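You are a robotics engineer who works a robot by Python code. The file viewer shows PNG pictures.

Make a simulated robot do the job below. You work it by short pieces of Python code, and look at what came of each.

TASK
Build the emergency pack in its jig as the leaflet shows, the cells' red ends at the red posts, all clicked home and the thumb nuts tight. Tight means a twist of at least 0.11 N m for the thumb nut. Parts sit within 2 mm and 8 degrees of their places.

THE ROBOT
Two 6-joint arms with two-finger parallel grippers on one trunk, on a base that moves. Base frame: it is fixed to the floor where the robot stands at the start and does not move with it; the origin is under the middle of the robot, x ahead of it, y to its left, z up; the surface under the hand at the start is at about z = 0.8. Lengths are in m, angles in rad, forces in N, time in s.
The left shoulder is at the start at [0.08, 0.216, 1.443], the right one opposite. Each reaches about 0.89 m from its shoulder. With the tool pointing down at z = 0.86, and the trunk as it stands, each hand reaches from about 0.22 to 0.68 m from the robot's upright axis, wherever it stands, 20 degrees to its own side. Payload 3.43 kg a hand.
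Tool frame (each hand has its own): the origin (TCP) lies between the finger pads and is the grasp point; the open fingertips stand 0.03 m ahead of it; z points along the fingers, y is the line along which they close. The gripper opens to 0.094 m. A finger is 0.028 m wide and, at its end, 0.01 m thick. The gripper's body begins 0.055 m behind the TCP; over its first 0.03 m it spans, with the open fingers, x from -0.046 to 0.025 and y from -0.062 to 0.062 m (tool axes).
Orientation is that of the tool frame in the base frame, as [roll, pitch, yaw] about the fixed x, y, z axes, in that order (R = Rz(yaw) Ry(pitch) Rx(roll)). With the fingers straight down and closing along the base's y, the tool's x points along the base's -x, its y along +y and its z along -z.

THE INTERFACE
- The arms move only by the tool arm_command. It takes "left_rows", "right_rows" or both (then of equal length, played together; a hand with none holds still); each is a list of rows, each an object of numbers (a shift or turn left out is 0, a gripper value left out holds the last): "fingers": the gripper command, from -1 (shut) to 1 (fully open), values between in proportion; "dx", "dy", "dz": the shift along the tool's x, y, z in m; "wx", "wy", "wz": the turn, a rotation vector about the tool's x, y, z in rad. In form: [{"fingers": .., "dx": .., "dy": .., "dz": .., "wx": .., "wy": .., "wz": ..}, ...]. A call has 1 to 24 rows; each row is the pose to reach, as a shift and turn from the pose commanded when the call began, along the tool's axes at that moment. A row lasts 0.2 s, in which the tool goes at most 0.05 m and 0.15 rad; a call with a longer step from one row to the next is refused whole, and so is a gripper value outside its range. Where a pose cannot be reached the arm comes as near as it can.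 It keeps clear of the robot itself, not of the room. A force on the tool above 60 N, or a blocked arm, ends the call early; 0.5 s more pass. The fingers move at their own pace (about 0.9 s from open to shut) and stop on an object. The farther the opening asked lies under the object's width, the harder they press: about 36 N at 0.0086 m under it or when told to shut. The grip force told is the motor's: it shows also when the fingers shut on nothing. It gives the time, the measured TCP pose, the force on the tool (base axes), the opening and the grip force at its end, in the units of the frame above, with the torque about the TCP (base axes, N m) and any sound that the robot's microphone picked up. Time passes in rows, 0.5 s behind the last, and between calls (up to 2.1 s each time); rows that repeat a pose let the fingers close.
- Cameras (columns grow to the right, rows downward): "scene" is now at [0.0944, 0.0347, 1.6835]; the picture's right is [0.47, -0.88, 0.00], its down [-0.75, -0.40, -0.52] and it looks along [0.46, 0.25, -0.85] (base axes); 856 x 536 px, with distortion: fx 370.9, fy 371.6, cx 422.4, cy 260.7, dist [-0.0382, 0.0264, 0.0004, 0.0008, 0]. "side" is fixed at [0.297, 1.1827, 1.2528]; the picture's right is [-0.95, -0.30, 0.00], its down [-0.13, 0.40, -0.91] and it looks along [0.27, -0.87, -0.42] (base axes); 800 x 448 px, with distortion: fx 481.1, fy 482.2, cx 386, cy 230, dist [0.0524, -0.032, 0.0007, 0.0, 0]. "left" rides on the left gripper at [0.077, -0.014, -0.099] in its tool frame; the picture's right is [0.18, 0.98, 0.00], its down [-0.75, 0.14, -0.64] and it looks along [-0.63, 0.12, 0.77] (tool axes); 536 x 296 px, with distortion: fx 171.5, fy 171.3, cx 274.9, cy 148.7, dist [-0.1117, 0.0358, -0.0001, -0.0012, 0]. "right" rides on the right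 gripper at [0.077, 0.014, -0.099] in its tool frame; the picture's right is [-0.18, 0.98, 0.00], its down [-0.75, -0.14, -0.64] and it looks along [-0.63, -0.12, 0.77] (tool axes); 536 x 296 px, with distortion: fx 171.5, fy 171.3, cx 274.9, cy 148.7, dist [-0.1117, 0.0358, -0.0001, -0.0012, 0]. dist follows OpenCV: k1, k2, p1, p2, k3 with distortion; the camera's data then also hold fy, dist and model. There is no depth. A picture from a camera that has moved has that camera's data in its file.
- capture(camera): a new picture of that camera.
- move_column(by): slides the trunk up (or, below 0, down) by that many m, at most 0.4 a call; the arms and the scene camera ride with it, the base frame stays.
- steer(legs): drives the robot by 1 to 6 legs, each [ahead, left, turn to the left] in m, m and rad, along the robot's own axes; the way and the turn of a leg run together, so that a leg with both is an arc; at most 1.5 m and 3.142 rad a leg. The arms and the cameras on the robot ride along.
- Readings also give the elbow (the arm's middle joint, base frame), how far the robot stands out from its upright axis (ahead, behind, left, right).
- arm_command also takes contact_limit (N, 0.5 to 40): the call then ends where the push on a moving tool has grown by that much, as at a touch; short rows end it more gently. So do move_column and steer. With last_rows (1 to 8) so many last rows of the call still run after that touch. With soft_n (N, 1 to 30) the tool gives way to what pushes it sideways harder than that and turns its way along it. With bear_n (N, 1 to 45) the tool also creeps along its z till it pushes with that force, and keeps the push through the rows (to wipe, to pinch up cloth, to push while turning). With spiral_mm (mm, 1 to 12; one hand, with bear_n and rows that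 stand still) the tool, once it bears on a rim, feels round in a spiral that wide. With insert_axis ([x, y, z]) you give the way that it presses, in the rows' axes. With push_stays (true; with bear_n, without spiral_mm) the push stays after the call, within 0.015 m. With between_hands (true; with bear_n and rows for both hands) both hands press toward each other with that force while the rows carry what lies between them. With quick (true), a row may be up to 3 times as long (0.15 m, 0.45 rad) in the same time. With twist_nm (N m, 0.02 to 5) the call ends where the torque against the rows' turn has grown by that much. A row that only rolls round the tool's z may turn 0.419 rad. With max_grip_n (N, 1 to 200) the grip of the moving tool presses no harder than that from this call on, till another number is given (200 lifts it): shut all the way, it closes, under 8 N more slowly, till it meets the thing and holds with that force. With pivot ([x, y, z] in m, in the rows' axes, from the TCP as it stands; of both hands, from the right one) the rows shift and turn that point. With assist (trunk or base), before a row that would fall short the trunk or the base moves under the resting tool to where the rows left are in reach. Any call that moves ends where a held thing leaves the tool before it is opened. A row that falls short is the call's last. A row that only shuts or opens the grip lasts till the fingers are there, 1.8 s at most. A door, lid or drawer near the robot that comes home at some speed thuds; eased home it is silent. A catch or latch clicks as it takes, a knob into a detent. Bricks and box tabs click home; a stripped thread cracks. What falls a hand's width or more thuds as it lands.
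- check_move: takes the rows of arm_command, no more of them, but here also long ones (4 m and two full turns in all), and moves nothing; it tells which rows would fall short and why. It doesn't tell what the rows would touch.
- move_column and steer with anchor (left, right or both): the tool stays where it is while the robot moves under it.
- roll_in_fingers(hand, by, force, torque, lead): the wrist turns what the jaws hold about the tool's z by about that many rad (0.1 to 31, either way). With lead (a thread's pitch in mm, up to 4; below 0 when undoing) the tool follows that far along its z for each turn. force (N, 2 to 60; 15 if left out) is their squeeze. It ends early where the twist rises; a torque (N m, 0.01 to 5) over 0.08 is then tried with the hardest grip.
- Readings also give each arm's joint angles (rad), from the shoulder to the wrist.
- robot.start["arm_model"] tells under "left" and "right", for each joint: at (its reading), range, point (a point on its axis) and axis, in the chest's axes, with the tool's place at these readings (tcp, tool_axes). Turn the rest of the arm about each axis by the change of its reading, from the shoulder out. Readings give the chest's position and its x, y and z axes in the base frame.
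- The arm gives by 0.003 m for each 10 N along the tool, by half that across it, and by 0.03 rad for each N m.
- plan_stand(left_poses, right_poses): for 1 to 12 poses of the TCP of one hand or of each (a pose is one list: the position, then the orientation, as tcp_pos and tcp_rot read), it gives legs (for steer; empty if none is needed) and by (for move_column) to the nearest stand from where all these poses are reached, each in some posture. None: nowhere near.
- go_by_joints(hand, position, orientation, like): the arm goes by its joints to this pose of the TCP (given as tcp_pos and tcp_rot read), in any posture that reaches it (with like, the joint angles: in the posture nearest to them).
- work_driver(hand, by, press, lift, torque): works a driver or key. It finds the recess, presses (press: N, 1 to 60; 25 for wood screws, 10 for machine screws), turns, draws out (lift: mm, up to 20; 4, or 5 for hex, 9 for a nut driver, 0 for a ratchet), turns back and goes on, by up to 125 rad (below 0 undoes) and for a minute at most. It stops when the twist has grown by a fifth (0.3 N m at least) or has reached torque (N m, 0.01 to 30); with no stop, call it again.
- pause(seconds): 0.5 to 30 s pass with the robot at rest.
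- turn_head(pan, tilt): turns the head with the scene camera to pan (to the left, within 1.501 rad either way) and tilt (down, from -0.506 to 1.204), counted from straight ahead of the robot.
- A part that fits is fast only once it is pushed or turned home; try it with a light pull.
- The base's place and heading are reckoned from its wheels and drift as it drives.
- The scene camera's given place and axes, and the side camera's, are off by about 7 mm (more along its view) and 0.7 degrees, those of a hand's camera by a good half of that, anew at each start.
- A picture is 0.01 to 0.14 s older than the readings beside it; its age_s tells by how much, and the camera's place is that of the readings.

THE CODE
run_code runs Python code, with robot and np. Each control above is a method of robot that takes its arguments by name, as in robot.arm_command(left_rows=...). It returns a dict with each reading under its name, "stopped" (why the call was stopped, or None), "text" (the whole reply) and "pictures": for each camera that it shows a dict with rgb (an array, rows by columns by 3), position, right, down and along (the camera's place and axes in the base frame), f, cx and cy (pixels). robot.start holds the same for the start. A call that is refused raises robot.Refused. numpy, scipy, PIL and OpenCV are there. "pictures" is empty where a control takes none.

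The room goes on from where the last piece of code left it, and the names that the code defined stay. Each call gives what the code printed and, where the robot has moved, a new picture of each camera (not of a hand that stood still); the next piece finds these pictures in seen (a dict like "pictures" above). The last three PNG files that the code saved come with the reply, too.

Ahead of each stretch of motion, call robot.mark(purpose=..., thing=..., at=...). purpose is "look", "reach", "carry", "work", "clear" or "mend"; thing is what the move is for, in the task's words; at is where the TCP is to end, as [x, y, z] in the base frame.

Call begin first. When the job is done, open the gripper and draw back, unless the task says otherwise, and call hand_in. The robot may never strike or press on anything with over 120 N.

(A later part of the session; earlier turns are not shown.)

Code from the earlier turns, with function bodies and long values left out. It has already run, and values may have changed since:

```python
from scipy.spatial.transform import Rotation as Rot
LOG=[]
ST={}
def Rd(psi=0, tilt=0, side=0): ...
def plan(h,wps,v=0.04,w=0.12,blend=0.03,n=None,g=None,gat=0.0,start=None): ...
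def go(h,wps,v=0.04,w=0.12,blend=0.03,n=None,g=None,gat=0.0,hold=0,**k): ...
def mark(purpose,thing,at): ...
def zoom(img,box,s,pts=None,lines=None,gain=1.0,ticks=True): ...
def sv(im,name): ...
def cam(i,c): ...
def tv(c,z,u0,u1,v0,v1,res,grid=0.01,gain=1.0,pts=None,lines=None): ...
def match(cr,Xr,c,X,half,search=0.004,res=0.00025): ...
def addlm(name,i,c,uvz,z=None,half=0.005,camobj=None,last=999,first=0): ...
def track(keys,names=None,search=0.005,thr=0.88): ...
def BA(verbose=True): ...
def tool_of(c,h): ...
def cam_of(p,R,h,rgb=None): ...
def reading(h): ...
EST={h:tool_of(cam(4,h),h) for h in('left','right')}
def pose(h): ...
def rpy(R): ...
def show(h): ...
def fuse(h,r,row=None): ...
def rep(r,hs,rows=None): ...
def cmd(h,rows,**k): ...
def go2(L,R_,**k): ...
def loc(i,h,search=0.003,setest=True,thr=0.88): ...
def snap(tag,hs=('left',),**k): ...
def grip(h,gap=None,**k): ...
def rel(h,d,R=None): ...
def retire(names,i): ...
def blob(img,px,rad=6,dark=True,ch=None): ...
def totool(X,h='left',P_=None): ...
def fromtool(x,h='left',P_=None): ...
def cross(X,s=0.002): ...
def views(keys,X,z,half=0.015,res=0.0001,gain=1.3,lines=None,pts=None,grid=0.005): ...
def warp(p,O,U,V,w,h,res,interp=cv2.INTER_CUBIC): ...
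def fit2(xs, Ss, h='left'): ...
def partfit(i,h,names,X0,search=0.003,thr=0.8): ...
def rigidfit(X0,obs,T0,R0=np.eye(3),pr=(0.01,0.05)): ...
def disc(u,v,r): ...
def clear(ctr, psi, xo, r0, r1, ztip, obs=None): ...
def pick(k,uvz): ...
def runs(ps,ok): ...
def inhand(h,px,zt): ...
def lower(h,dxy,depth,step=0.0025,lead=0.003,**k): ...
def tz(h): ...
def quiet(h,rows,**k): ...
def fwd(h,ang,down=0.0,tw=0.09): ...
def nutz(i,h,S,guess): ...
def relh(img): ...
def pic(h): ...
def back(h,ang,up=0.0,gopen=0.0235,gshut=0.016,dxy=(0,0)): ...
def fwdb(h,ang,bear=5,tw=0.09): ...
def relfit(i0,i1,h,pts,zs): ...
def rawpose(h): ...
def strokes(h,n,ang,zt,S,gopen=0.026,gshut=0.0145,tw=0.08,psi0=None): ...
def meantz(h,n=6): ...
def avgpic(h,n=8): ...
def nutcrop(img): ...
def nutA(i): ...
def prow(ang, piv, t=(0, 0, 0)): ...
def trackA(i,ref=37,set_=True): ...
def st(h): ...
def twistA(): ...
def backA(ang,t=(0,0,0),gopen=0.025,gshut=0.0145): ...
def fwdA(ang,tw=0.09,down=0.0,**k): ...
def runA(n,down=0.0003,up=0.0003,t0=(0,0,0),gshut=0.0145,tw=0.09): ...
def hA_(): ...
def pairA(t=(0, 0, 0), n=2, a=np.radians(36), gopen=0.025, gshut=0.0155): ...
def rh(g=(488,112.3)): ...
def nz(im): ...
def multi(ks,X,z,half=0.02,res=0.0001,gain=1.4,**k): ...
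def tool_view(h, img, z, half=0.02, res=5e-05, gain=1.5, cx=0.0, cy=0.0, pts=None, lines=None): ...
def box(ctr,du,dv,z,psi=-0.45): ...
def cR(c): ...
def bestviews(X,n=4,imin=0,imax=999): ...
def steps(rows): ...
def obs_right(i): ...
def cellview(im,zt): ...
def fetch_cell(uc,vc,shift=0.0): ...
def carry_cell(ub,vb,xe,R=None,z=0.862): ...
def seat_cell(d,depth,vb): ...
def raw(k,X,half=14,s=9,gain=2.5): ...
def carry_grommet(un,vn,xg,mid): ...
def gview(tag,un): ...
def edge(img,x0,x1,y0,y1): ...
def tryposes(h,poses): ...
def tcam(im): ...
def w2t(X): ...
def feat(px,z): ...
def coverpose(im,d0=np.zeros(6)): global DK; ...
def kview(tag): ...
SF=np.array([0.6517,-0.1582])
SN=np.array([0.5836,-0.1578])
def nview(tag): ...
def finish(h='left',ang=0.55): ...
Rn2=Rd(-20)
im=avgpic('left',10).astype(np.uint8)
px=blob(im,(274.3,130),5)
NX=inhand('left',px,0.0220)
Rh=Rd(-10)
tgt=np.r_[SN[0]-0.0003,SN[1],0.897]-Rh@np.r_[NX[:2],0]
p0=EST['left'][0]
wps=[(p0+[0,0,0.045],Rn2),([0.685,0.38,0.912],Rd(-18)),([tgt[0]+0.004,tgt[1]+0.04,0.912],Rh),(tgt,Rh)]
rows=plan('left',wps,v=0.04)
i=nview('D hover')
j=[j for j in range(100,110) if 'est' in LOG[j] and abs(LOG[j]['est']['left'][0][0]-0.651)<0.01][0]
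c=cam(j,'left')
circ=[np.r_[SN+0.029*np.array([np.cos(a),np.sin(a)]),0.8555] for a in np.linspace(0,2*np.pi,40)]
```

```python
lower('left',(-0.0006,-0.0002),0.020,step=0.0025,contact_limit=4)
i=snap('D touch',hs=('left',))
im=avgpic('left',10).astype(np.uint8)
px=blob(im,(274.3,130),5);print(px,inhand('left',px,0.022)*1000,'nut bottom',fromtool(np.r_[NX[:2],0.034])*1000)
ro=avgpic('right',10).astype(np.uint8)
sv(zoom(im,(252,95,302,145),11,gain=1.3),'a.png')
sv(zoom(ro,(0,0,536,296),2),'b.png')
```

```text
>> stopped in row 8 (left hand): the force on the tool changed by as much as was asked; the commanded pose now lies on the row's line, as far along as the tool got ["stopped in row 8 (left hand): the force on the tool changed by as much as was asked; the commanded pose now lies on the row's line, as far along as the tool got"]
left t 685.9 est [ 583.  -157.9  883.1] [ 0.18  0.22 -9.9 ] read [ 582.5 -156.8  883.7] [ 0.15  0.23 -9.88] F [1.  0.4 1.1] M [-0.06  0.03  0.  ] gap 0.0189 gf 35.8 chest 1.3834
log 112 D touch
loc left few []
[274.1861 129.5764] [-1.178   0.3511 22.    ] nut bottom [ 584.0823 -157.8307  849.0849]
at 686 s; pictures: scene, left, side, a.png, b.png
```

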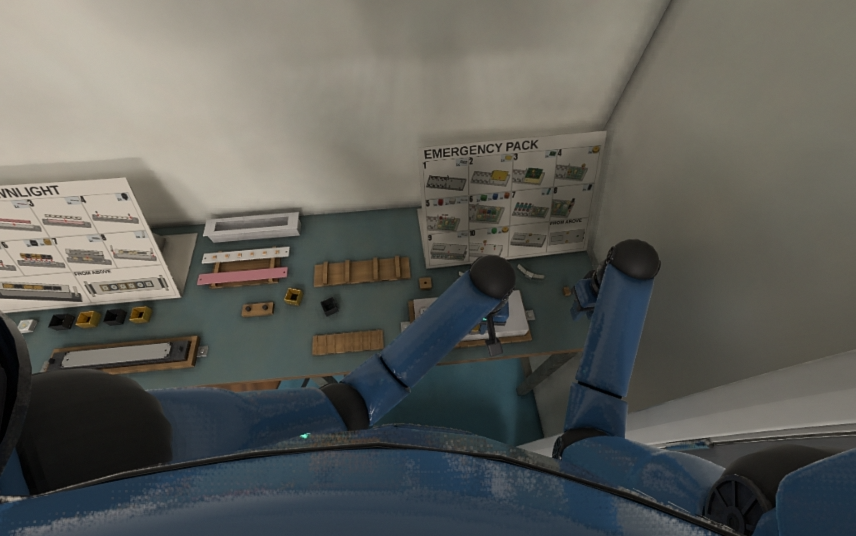

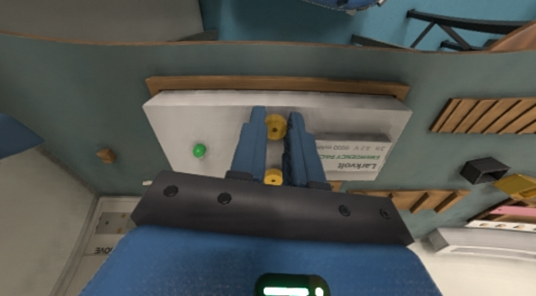

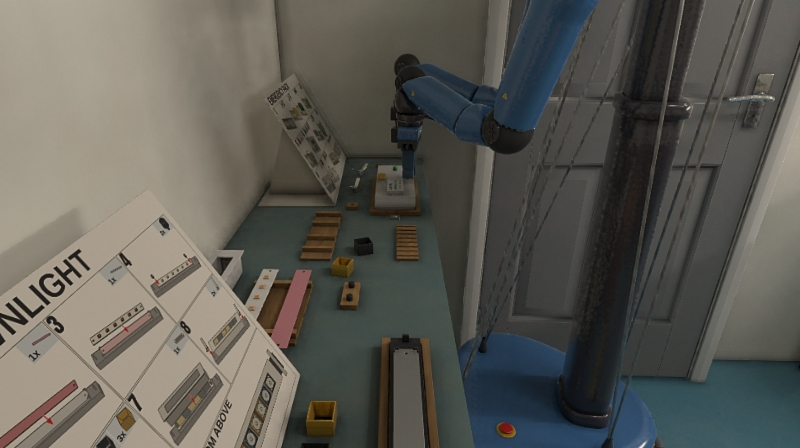

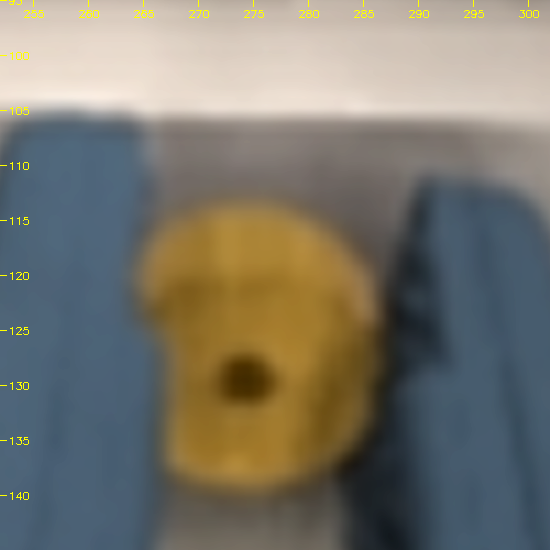

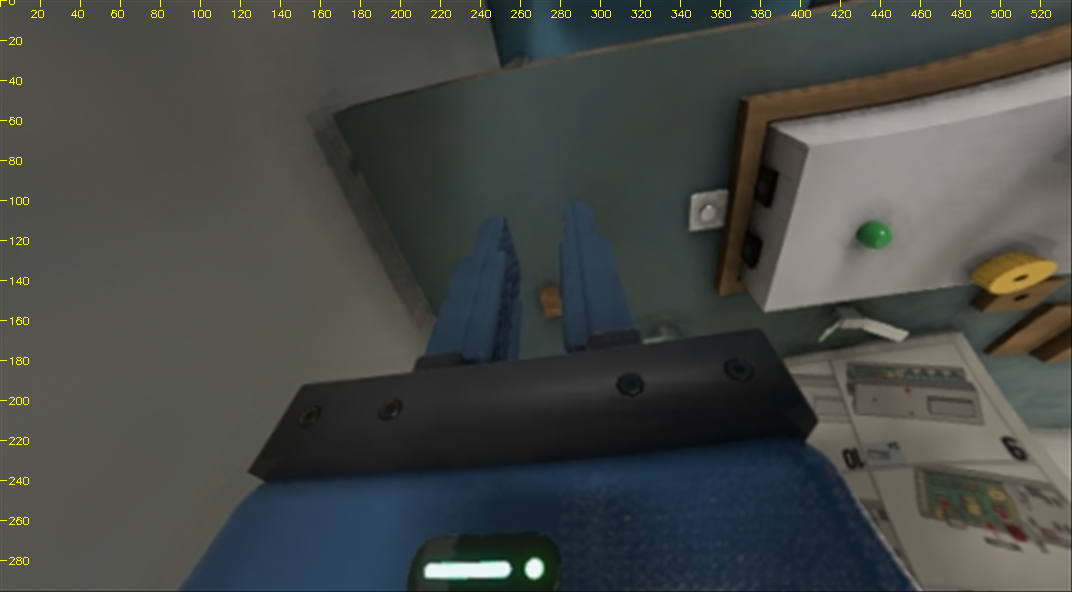

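```python
mark('work','thumb nut',EST['left'][0]-[0,0,0.003])
r=robot.roll_in_fingers(hand='left',by=31,force=20,torque=0.14,lead=0.7); rep(r,['left'])
i=snap('D roll',hs=('left',))
im=avgpic('left',10).astype(np.uint8)
sv(zoom(im,(235,85,315,165),8,gain=1.3),'a.png')
```

```text
>> None ['fingers rolled: 22.166', 'strokes: 8']
left t 752.0 est [ 584.2 -159.1  881. ] [  0.23   0.75 159.46] read [ 583.9 -160.1  880.7] [  0.15   0.74 159.49] F [-0.7  0.2  0.1] M [-0.    0.02 -0.02] gap 0.0299 gf 0.0 chest 1.3834
log 113 D roll
loc left few ['jigFL']
at 752 s; pictures: scene, left, side, a.png
```

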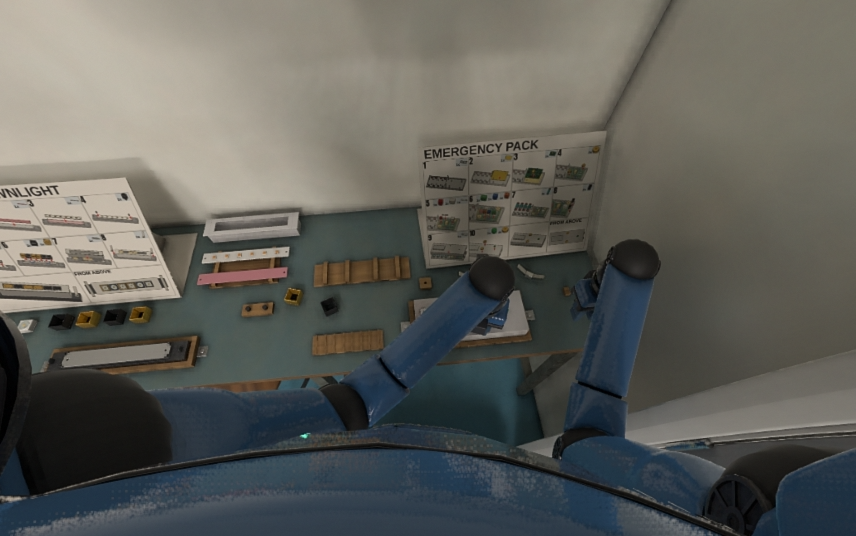

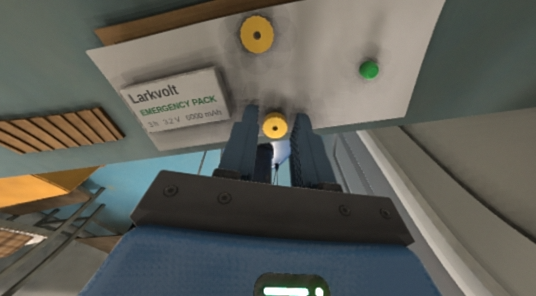

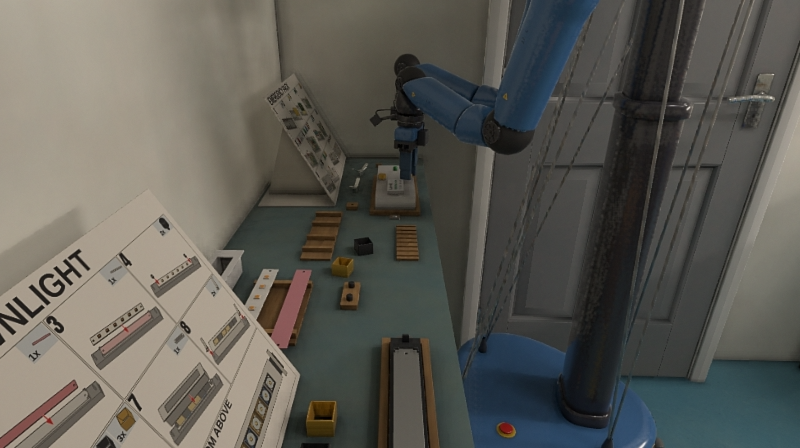

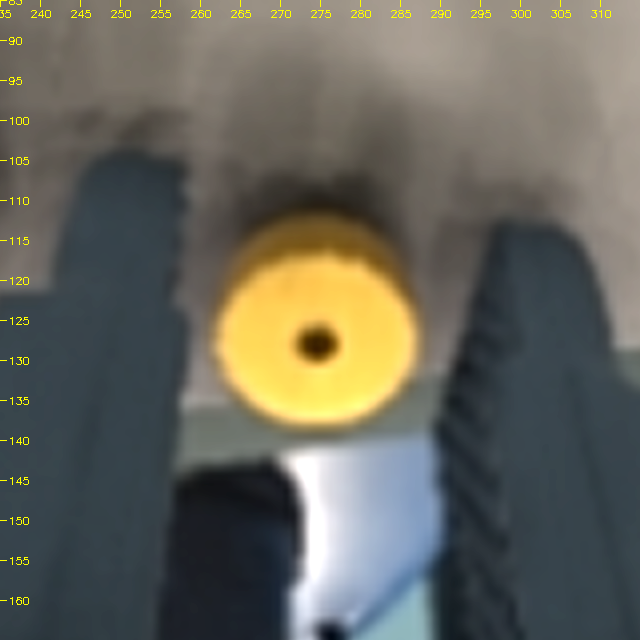

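```python
r=robot.roll_in_fingers(hand='left',by=16,force=20,torque=0.14,lead=0.7); rep(r,['left'])
print(r['text'][-500:])
i=snap('D roll2',hs=('left',))
im=avgpic('left',10).astype(np.uint8)
sv(zoom(im,(235,85,315,165),8,gain=1.3),'a.png')
```

```text
>> the twist at the wrist rose to the torque asked for ['fingers rolled: 4.555', 'strokes: 4', 'stopped: the twist at the wrist rose to the torque asked for']
left t 784.0 est [ 584.  -158.7  880.7] [  0.43  -0.49 -66.77] read [ 583.3 -157.9  880.7] [  0.38  -0.52 -66.73] F [ 0.1 -0.3  0.4] M [-0.03  0.01 -0.02] gap 0.0309 gf 0.1 chest 1.3834
_force: 0.0
right_joint angles: [0.264, 0.056, 0.0, 1.854, 0.0, -1.908, -0.464]
right_elbow: [0.3689, -0.1521, 1.0252]
trunk travel left (down, up): [-0.715, 0.125]
robot x, y, heading: [0.2104, 0.063, 0.1]
stands out: [0.485, 0.378, 0.361, 0.364]
chest position: [0.21, 0.0629, 1.3834]
chest axes: [[0.995, 0.1001, -0.0002], [-0.1001, 0.995, 0.0001], [0.0002, -0.0001, 1.0]]
head pan, tilt: [0.099, 1.051]
fingers rolled: 4.555
strokes: 4
stopped: the twist at the wrist rose to the torque asked for
log 114 D roll2
loc left few ['st1']
at 784 s; pictures: scene, left, side, a.png
```

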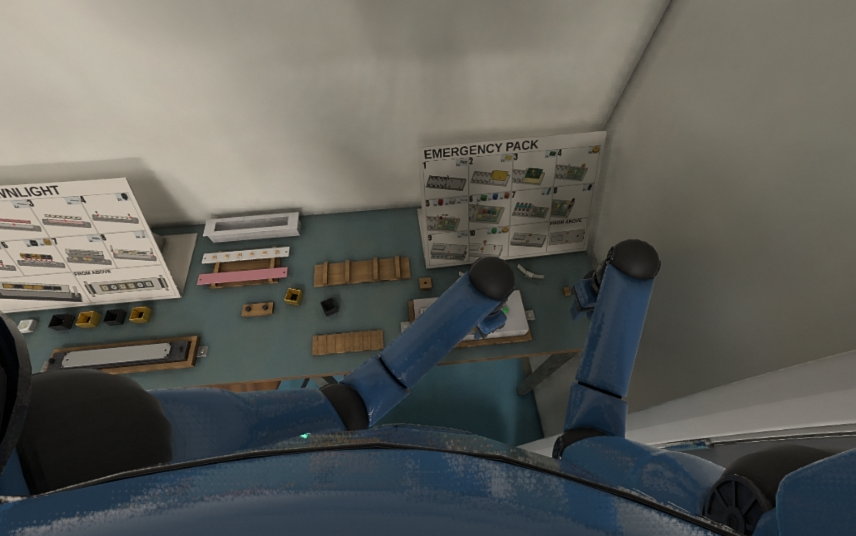

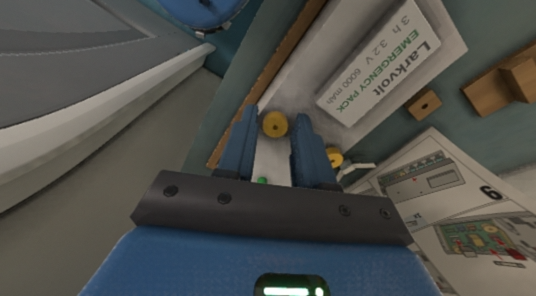

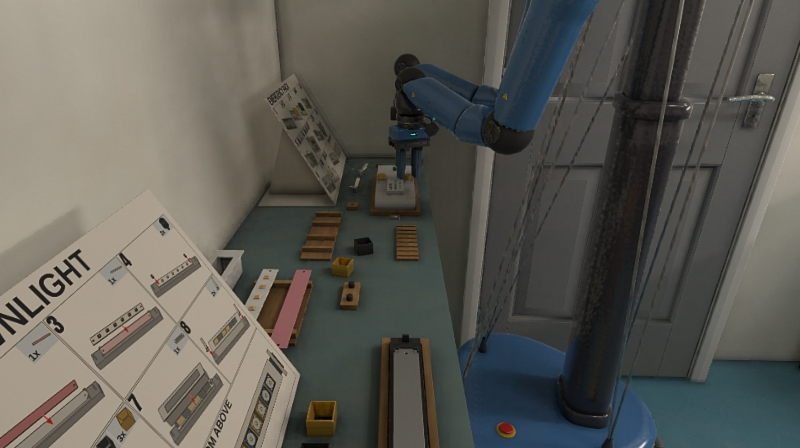

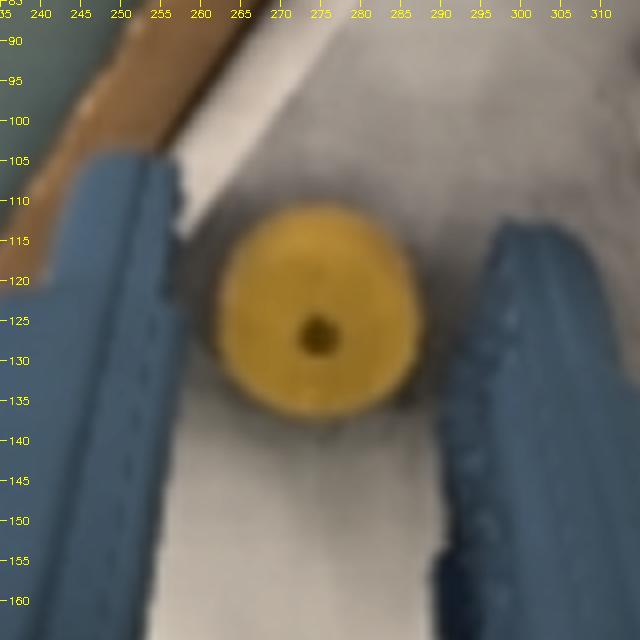

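```python
rows=[dict(wz=0.55*f) for f in(0.12,0.27,0.45,0.63,0.8,0.93,1.0)]
print(robot.check_move(left_rows=rows)['text'][:200], ST['left_joint angles'] if 'left_joint angles' in ST else '')
print('in hand',inhand('left',blob(im,(274.5,127),5),0.0232)*1000)
grip('left')
r=cmd('left',rows)
print('twist',tz('left'))
```

```text
every row is in reach [-0.766, 0.204, 0.0, 1.635, -0.005, -1.829, -0.199]
in hand [ 0.5277  0.5678 23.2   ]
left t 784.8 est [ 584.3 -158.9  880.7] [  0.42  -0.47 -66.77] read [ 584.8 -159.   880.1] [  0.38  -0.52 -66.73] F [-1.1  0.5 -0.1] M [-0.02  0.01 -0.03] gap 0.0185 gf 35.5 chest 1.3834
left t 786.5 est [ 583.8 -158.4  880.2] [  0.52  -0.27 -97.82] read [ 584.2 -158.5  879.4] [  0.44  -0.29 -97.78] F [-0.9  0.7  2.1] M [-0.05 -0.03  0.18] gap 0.0185 gf 36.3 chest 1.3835
twist 0.18
at 787 s; pictures: scene, left, side
```

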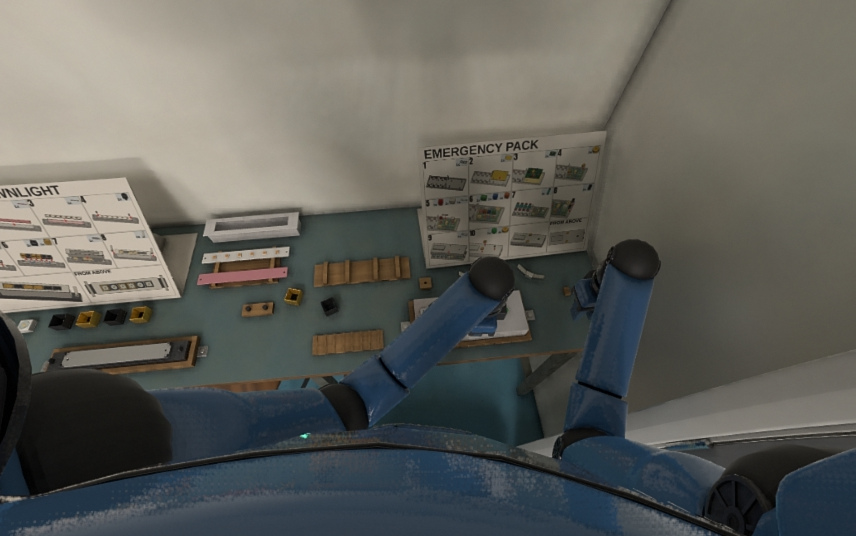

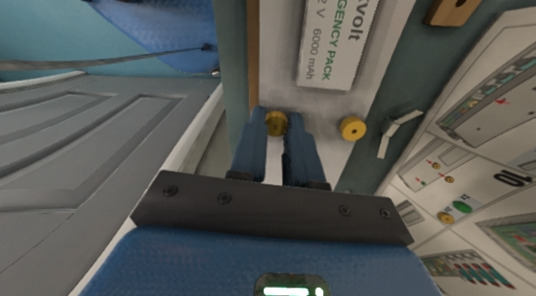

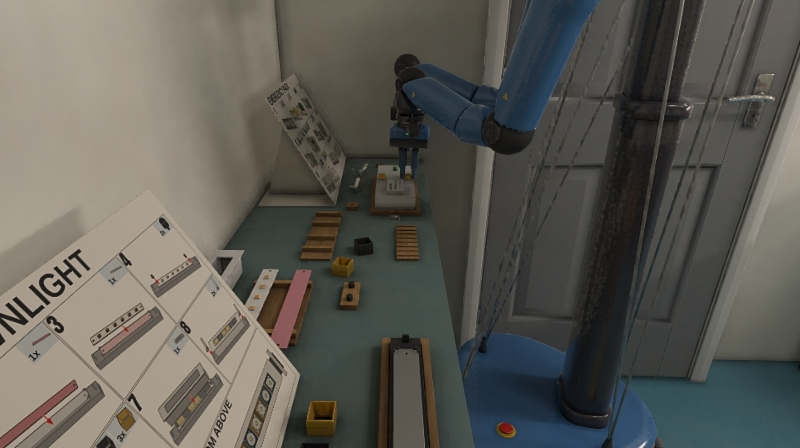

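```python
p0,R0=EST['left']
end=np.array([0.56,0.08,0.97])
mark('clear','thumb nut',end)
grip('left',0.036)
rows=plan('left',[(p0+[0,0,0.05],R0),(end,Rd(-45))],v=0.035,w=0.11,g=0.06,gat=0.3)
print(len(rows),steps(rows),robot.check_move(left_rows=rows)['text'][:200])
cmd('left',rows)
i=snap('final',hs=())
sc=avgpic('scene',12).astype(np.uint8)
sv(zoom(sc,(390,120,620,370),4.5,gain=1.2),'a.png')
sv(zoom(avgpic('left',10).astype(np.uint8),(0,0,536,296),2.2),'b.png')
sv(zoom(avgpic('right',10).astype(np.uint8),(336,0,536,200),4.5,gain=1.3),'c.png')
```

```text
left t 787.3 est [ 584.3 -158.5  880.4] [  0.52  -0.28 -97.91] read [ 586.  -157.4  880.3] [  0.44  -0.29 -97.9 ] F [-0.7  0.   0.6] M [-0.   -0.01  0.  ] gap 0.0362 gf 0.2 chest 1.3825
12 (np.float64(0.0274), np.float64(0.102)) left hand would fall short: row 4, 5, 6, 7, 8, 9, 10, 11, 12 (row 4: joint 5 at its end (1 is at the shoulder); short by 0.025 m and 0.087 rad; the last pose is in reach with the trunk moved by 0.05 m
>> None ['left hand out of reach, approached as far as the arm can: row 4 (row 4: joint 5 at its end (1 is at the shoulder); short by 0.025 m and 0.087 rad)']
left t 788.6 est [ 581.9 -127.7  932.7] [  0.84  -0.34 -91.48] read [ 581.9 -127.3  933. ] [  0.78  -0.4  -91.48] F [ 0.5 -0.4 -0.4] M [ 0.02 -0.04  0.  ] gap 0.0362 gf 0.1 chest 1.3825
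log 115 final
at 789 s; pictures: scene, left, side, a.png, b.png, c.png
```

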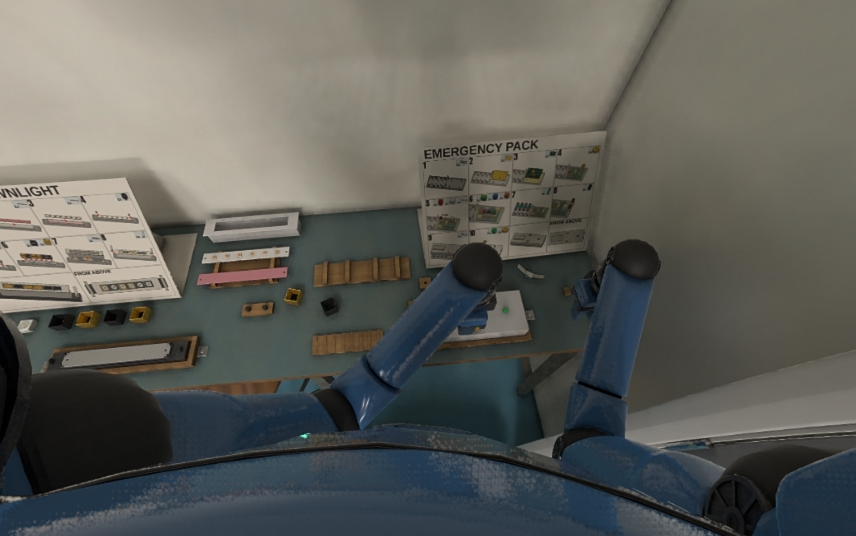

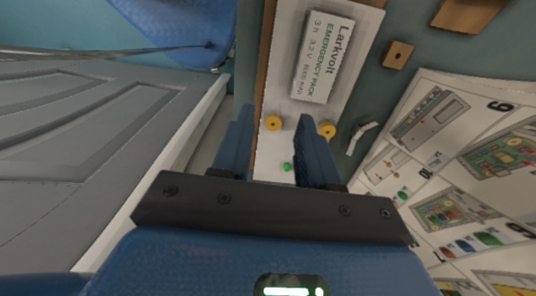

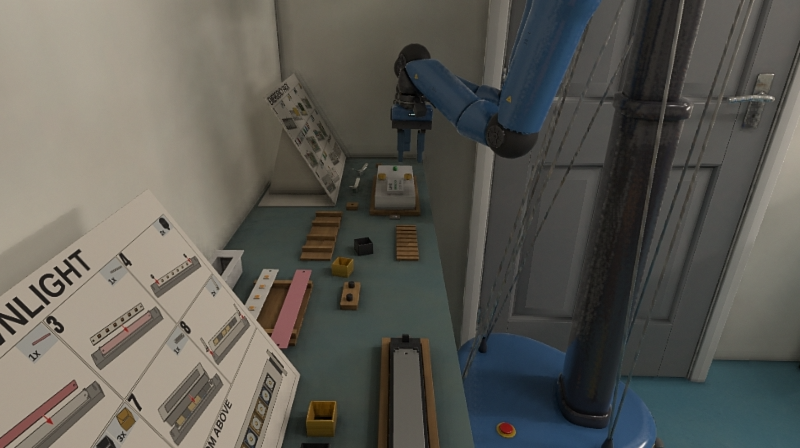

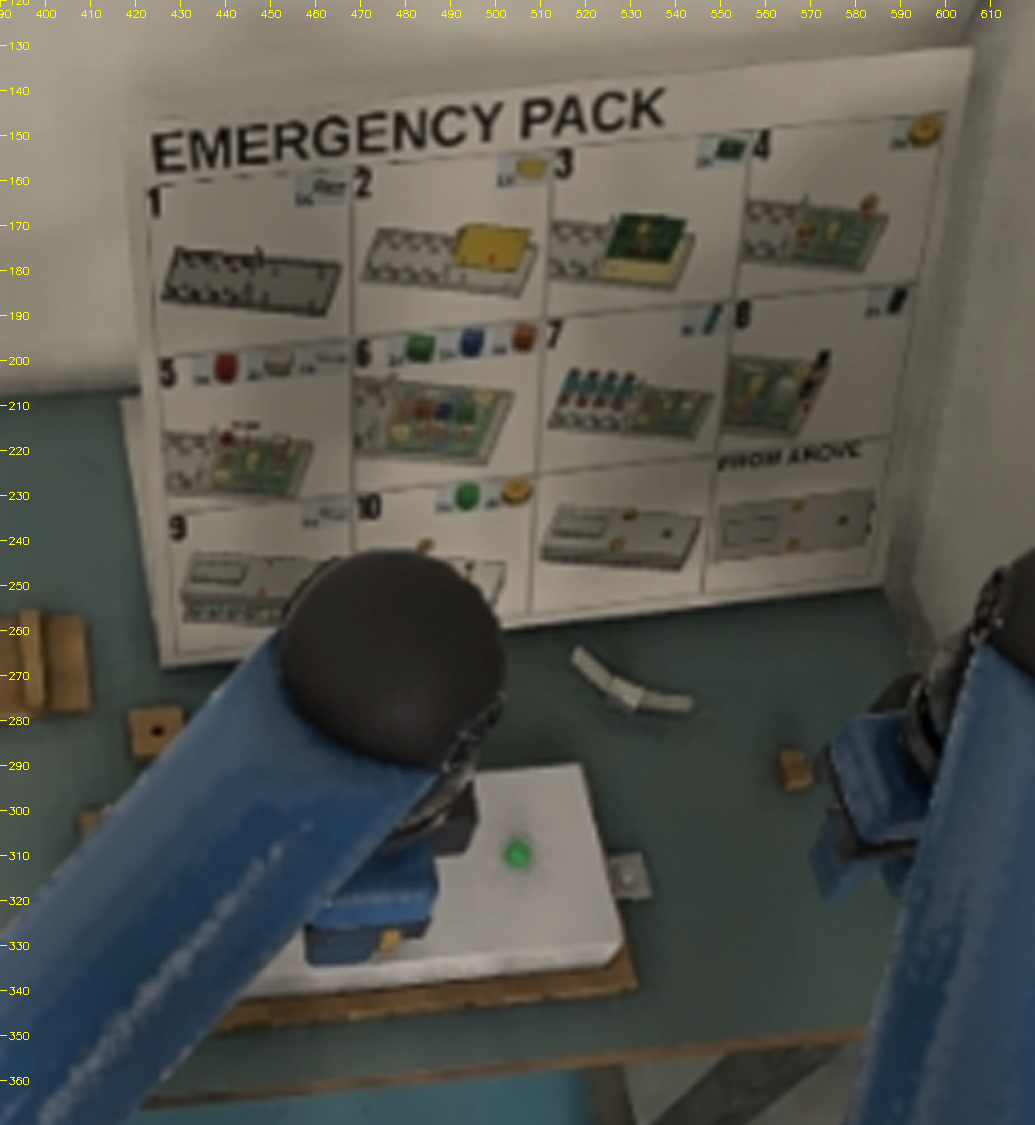

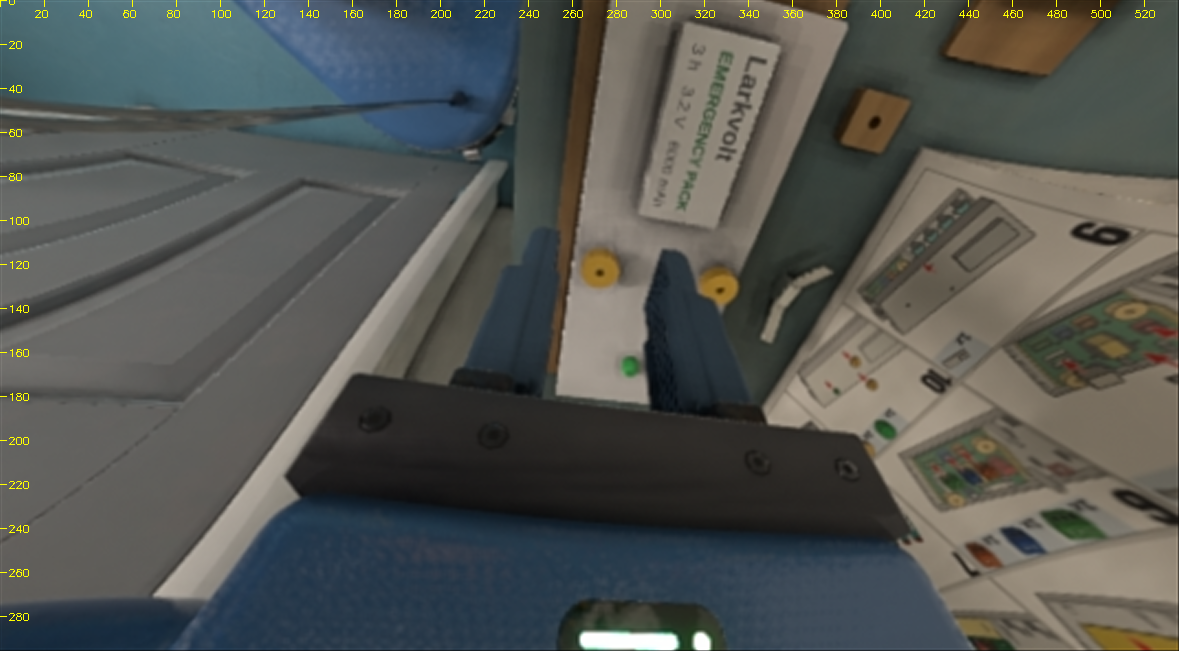

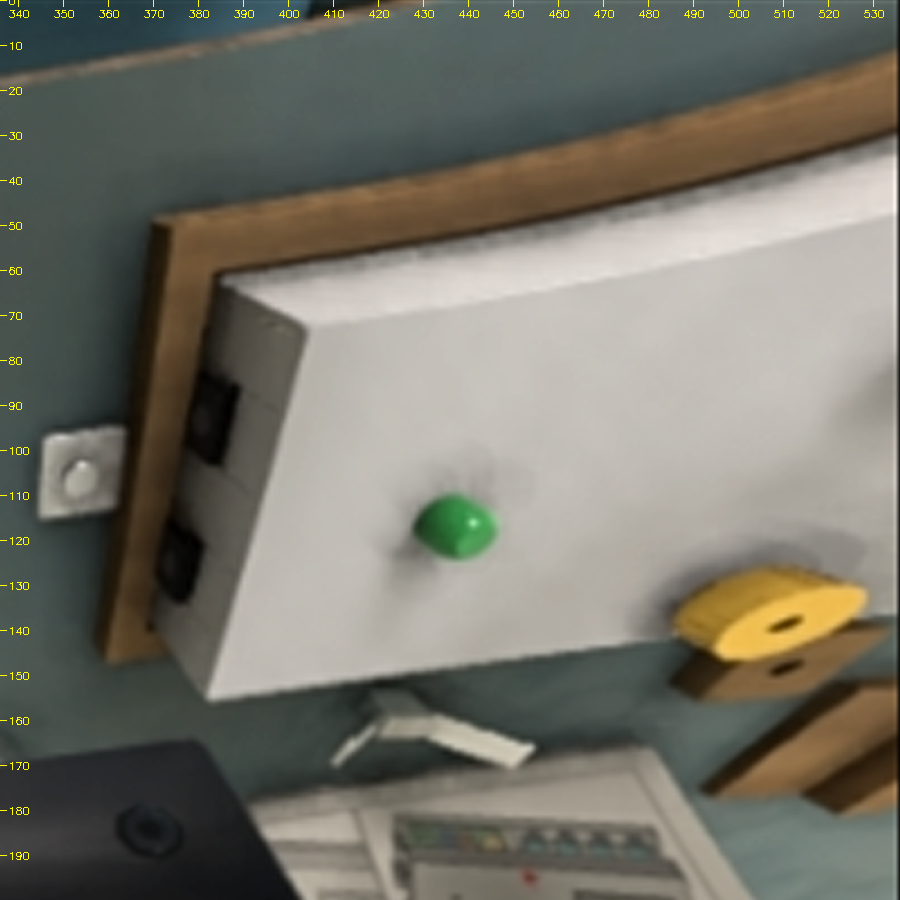

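```python
p0,R0=EST['left']
for end in ([0.61,0.10,0.925],[0.63,0.10,0.92],[0.65,0.12,0.92]):
    end=np.array(end)
    rows=plan('left',[(end,Rd(-45))],v=0.035,w=0.11,g=0.06,gat=0.1)
    t=robot.check_move(left_rows=rows)['text'];print(end,t[:200])
    if t.startswith('every row'): break
if t.startswith('every row'):
    mark('clear','thumb nut',end)
    cmd('left',rows)
    i=snap('final2',hs=())
    sc=avgpic('scene',12).astype(np.uint8)
    sv(zoom(sc,(390,200,620,370),4.5,gain=1.2),'a.png')
    sd=avgpic('side',12).astype(np.uint8)
    sv(zoom(sd,(345,145,445,225),9,gain=1.3),'b.png')
```

```text
[0.61  0.1   0.925] left hand would fall short: row 2, 3, 4, 5, 6, 7, 8, 9, 10 (row 2: joint 5 at its end (1 is at the shoulder); short by 0.018 m and 0.07 rad; the last pose is in reach with the trunk moved by 0.05 m; w
[0.63 0.1  0.92] left hand would fall short: row 2, 3, 4, 5, 6, 7, 8 (row 2: joint 5 at its end (1 is at the shoulder); short by 0.01 m and 0.035 rad; the last pose is in reach with the trunk moved by 0.05 m; with ass
[0.65 0.12 0.92] left hand would fall short: row 2, 3, 4, 5, 6, 7 (row 2: joint 5 at its end (1 is at the shoulder); short by 0.01 m and 0.035 rad; the last pose is in reach with the trunk moved by 0.05 m; with assist
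at 789 s; pictures: scene, side
```

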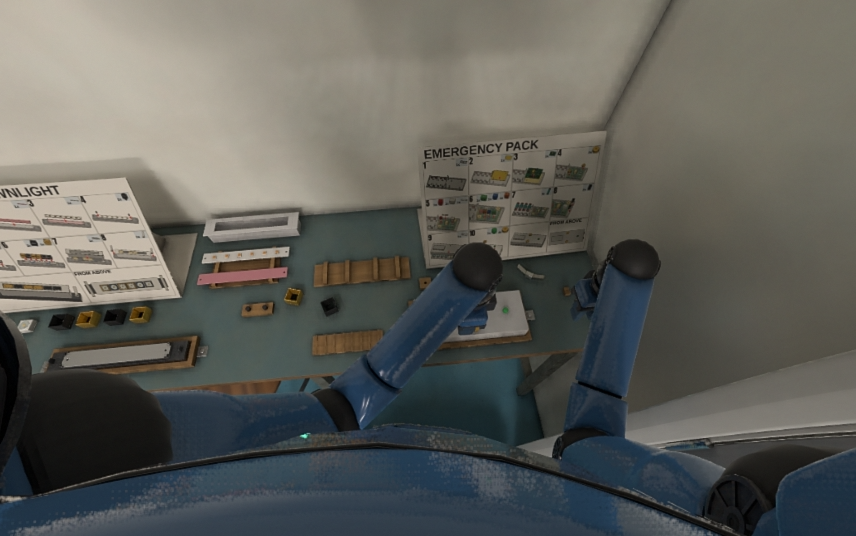

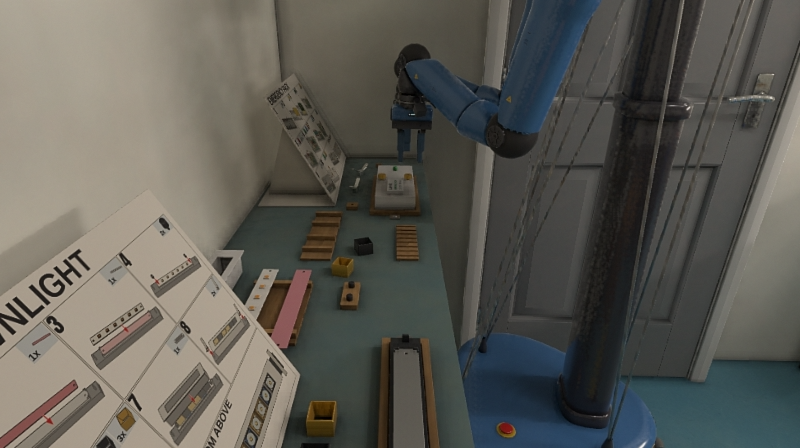

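```python
p0,R0=EST['left']
ok=False
for tl,end in ((20,[0.60,0.12,0.95]),(28,[0.60,0.12,0.95]),(28,[0.62,0.12,0.94])):
    end=np.array(end);Re=Rot.from_euler('y',-tl,degrees=True).as_matrix()@Rd(-50)
    rows=plan('left',[(end,Re)],v=0.035,w=0.11,g=0.06,gat=0.1)
    t=robot.check_move(left_rows=rows)['text'];print(tl,end,t[:200])
    if t.startswith('every row'): ok=True;break
if ok:
    mark('clear','thumb nut',end)
    cmd('left',rows)
    i=snap('final2',hs=())
    sc=avgpic('scene',12).astype(np.uint8)
    sv(zoom(sc,(390,200,620,370),4.5,gain=1.2),'a.png')
    sd=avgpic('side',12).astype(np.uint8)
    sv(zoom(sd,(345,145,445,225),9,gain=1.3),'b.png')
```

```text
20 [0.6  0.12 0.95] every row is in reach
left t 790.9 est [599.9 119.2 950.4] [ 15.5  -12.64 -51.76] read [599.7 118.5 950.8] [ 15.5  -12.66 -51.77] F [-0.2 -0.  -0.5] M [-0.04 -0.01  0.04] gap 0.0604 gf 0.1 chest 1.3825
log 116 final2
at 791 s; pictures: scene, left, side, a.png, b.png
```

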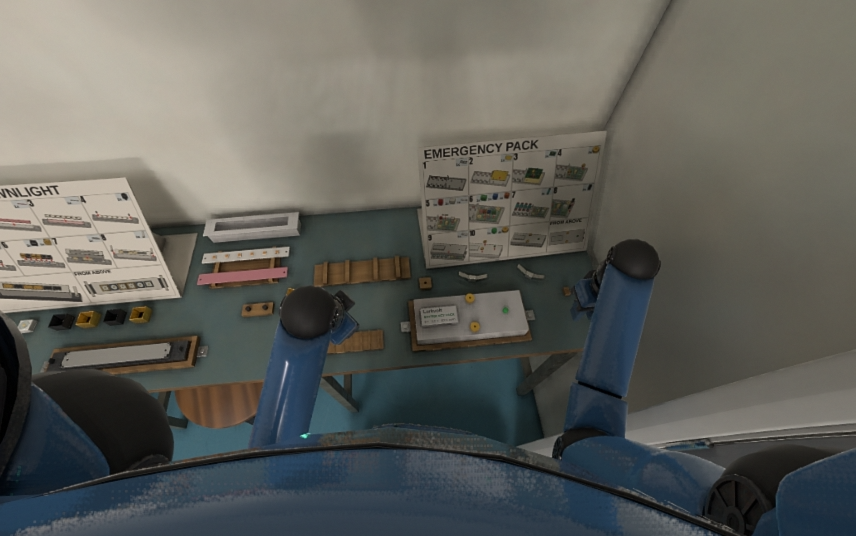

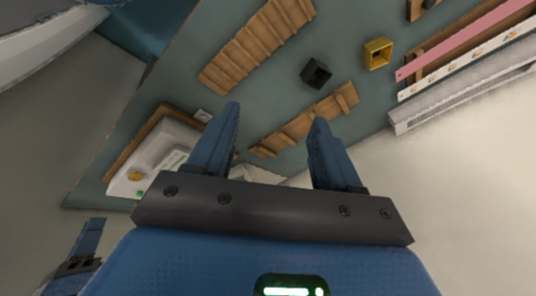

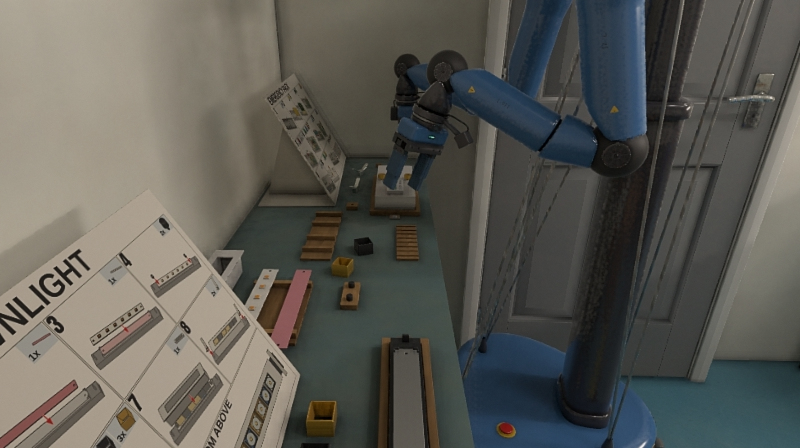

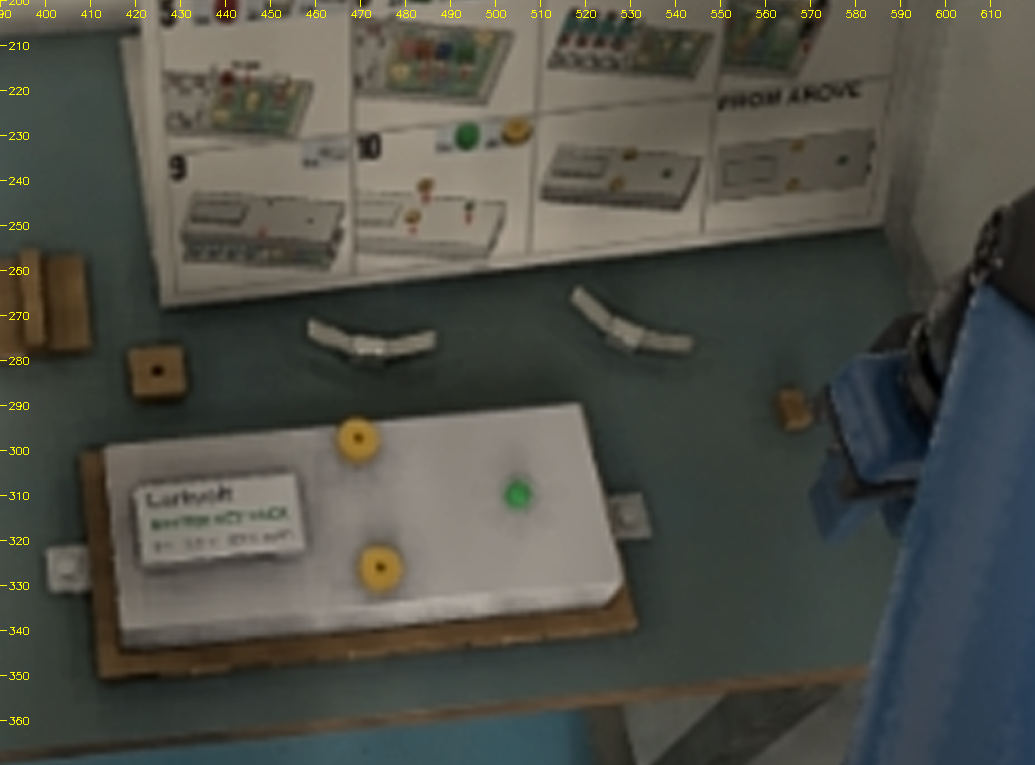

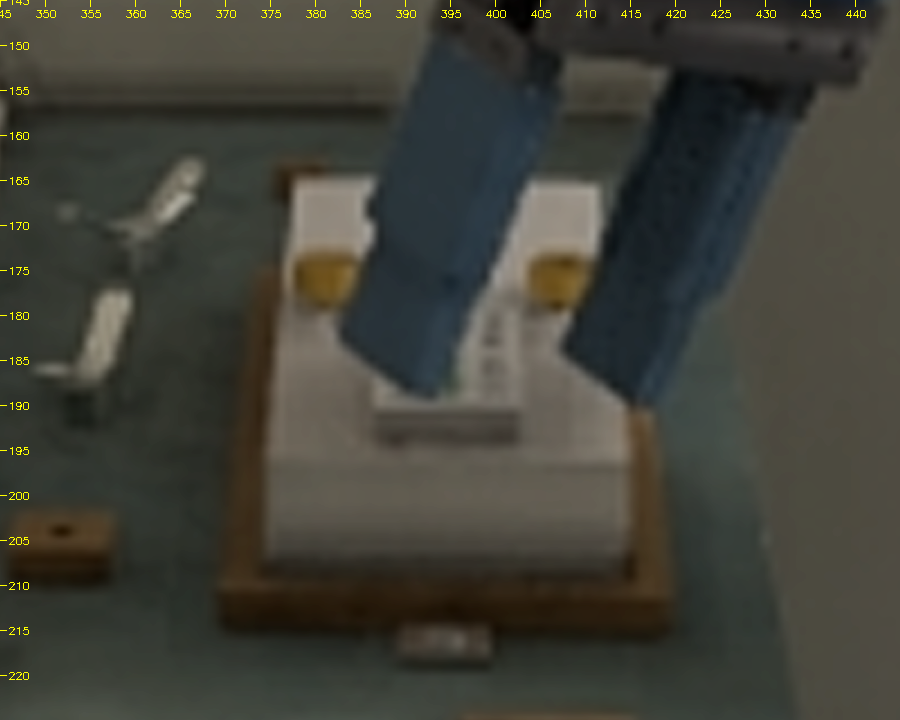

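Request:
hand_in()

```text
Handed in.
```

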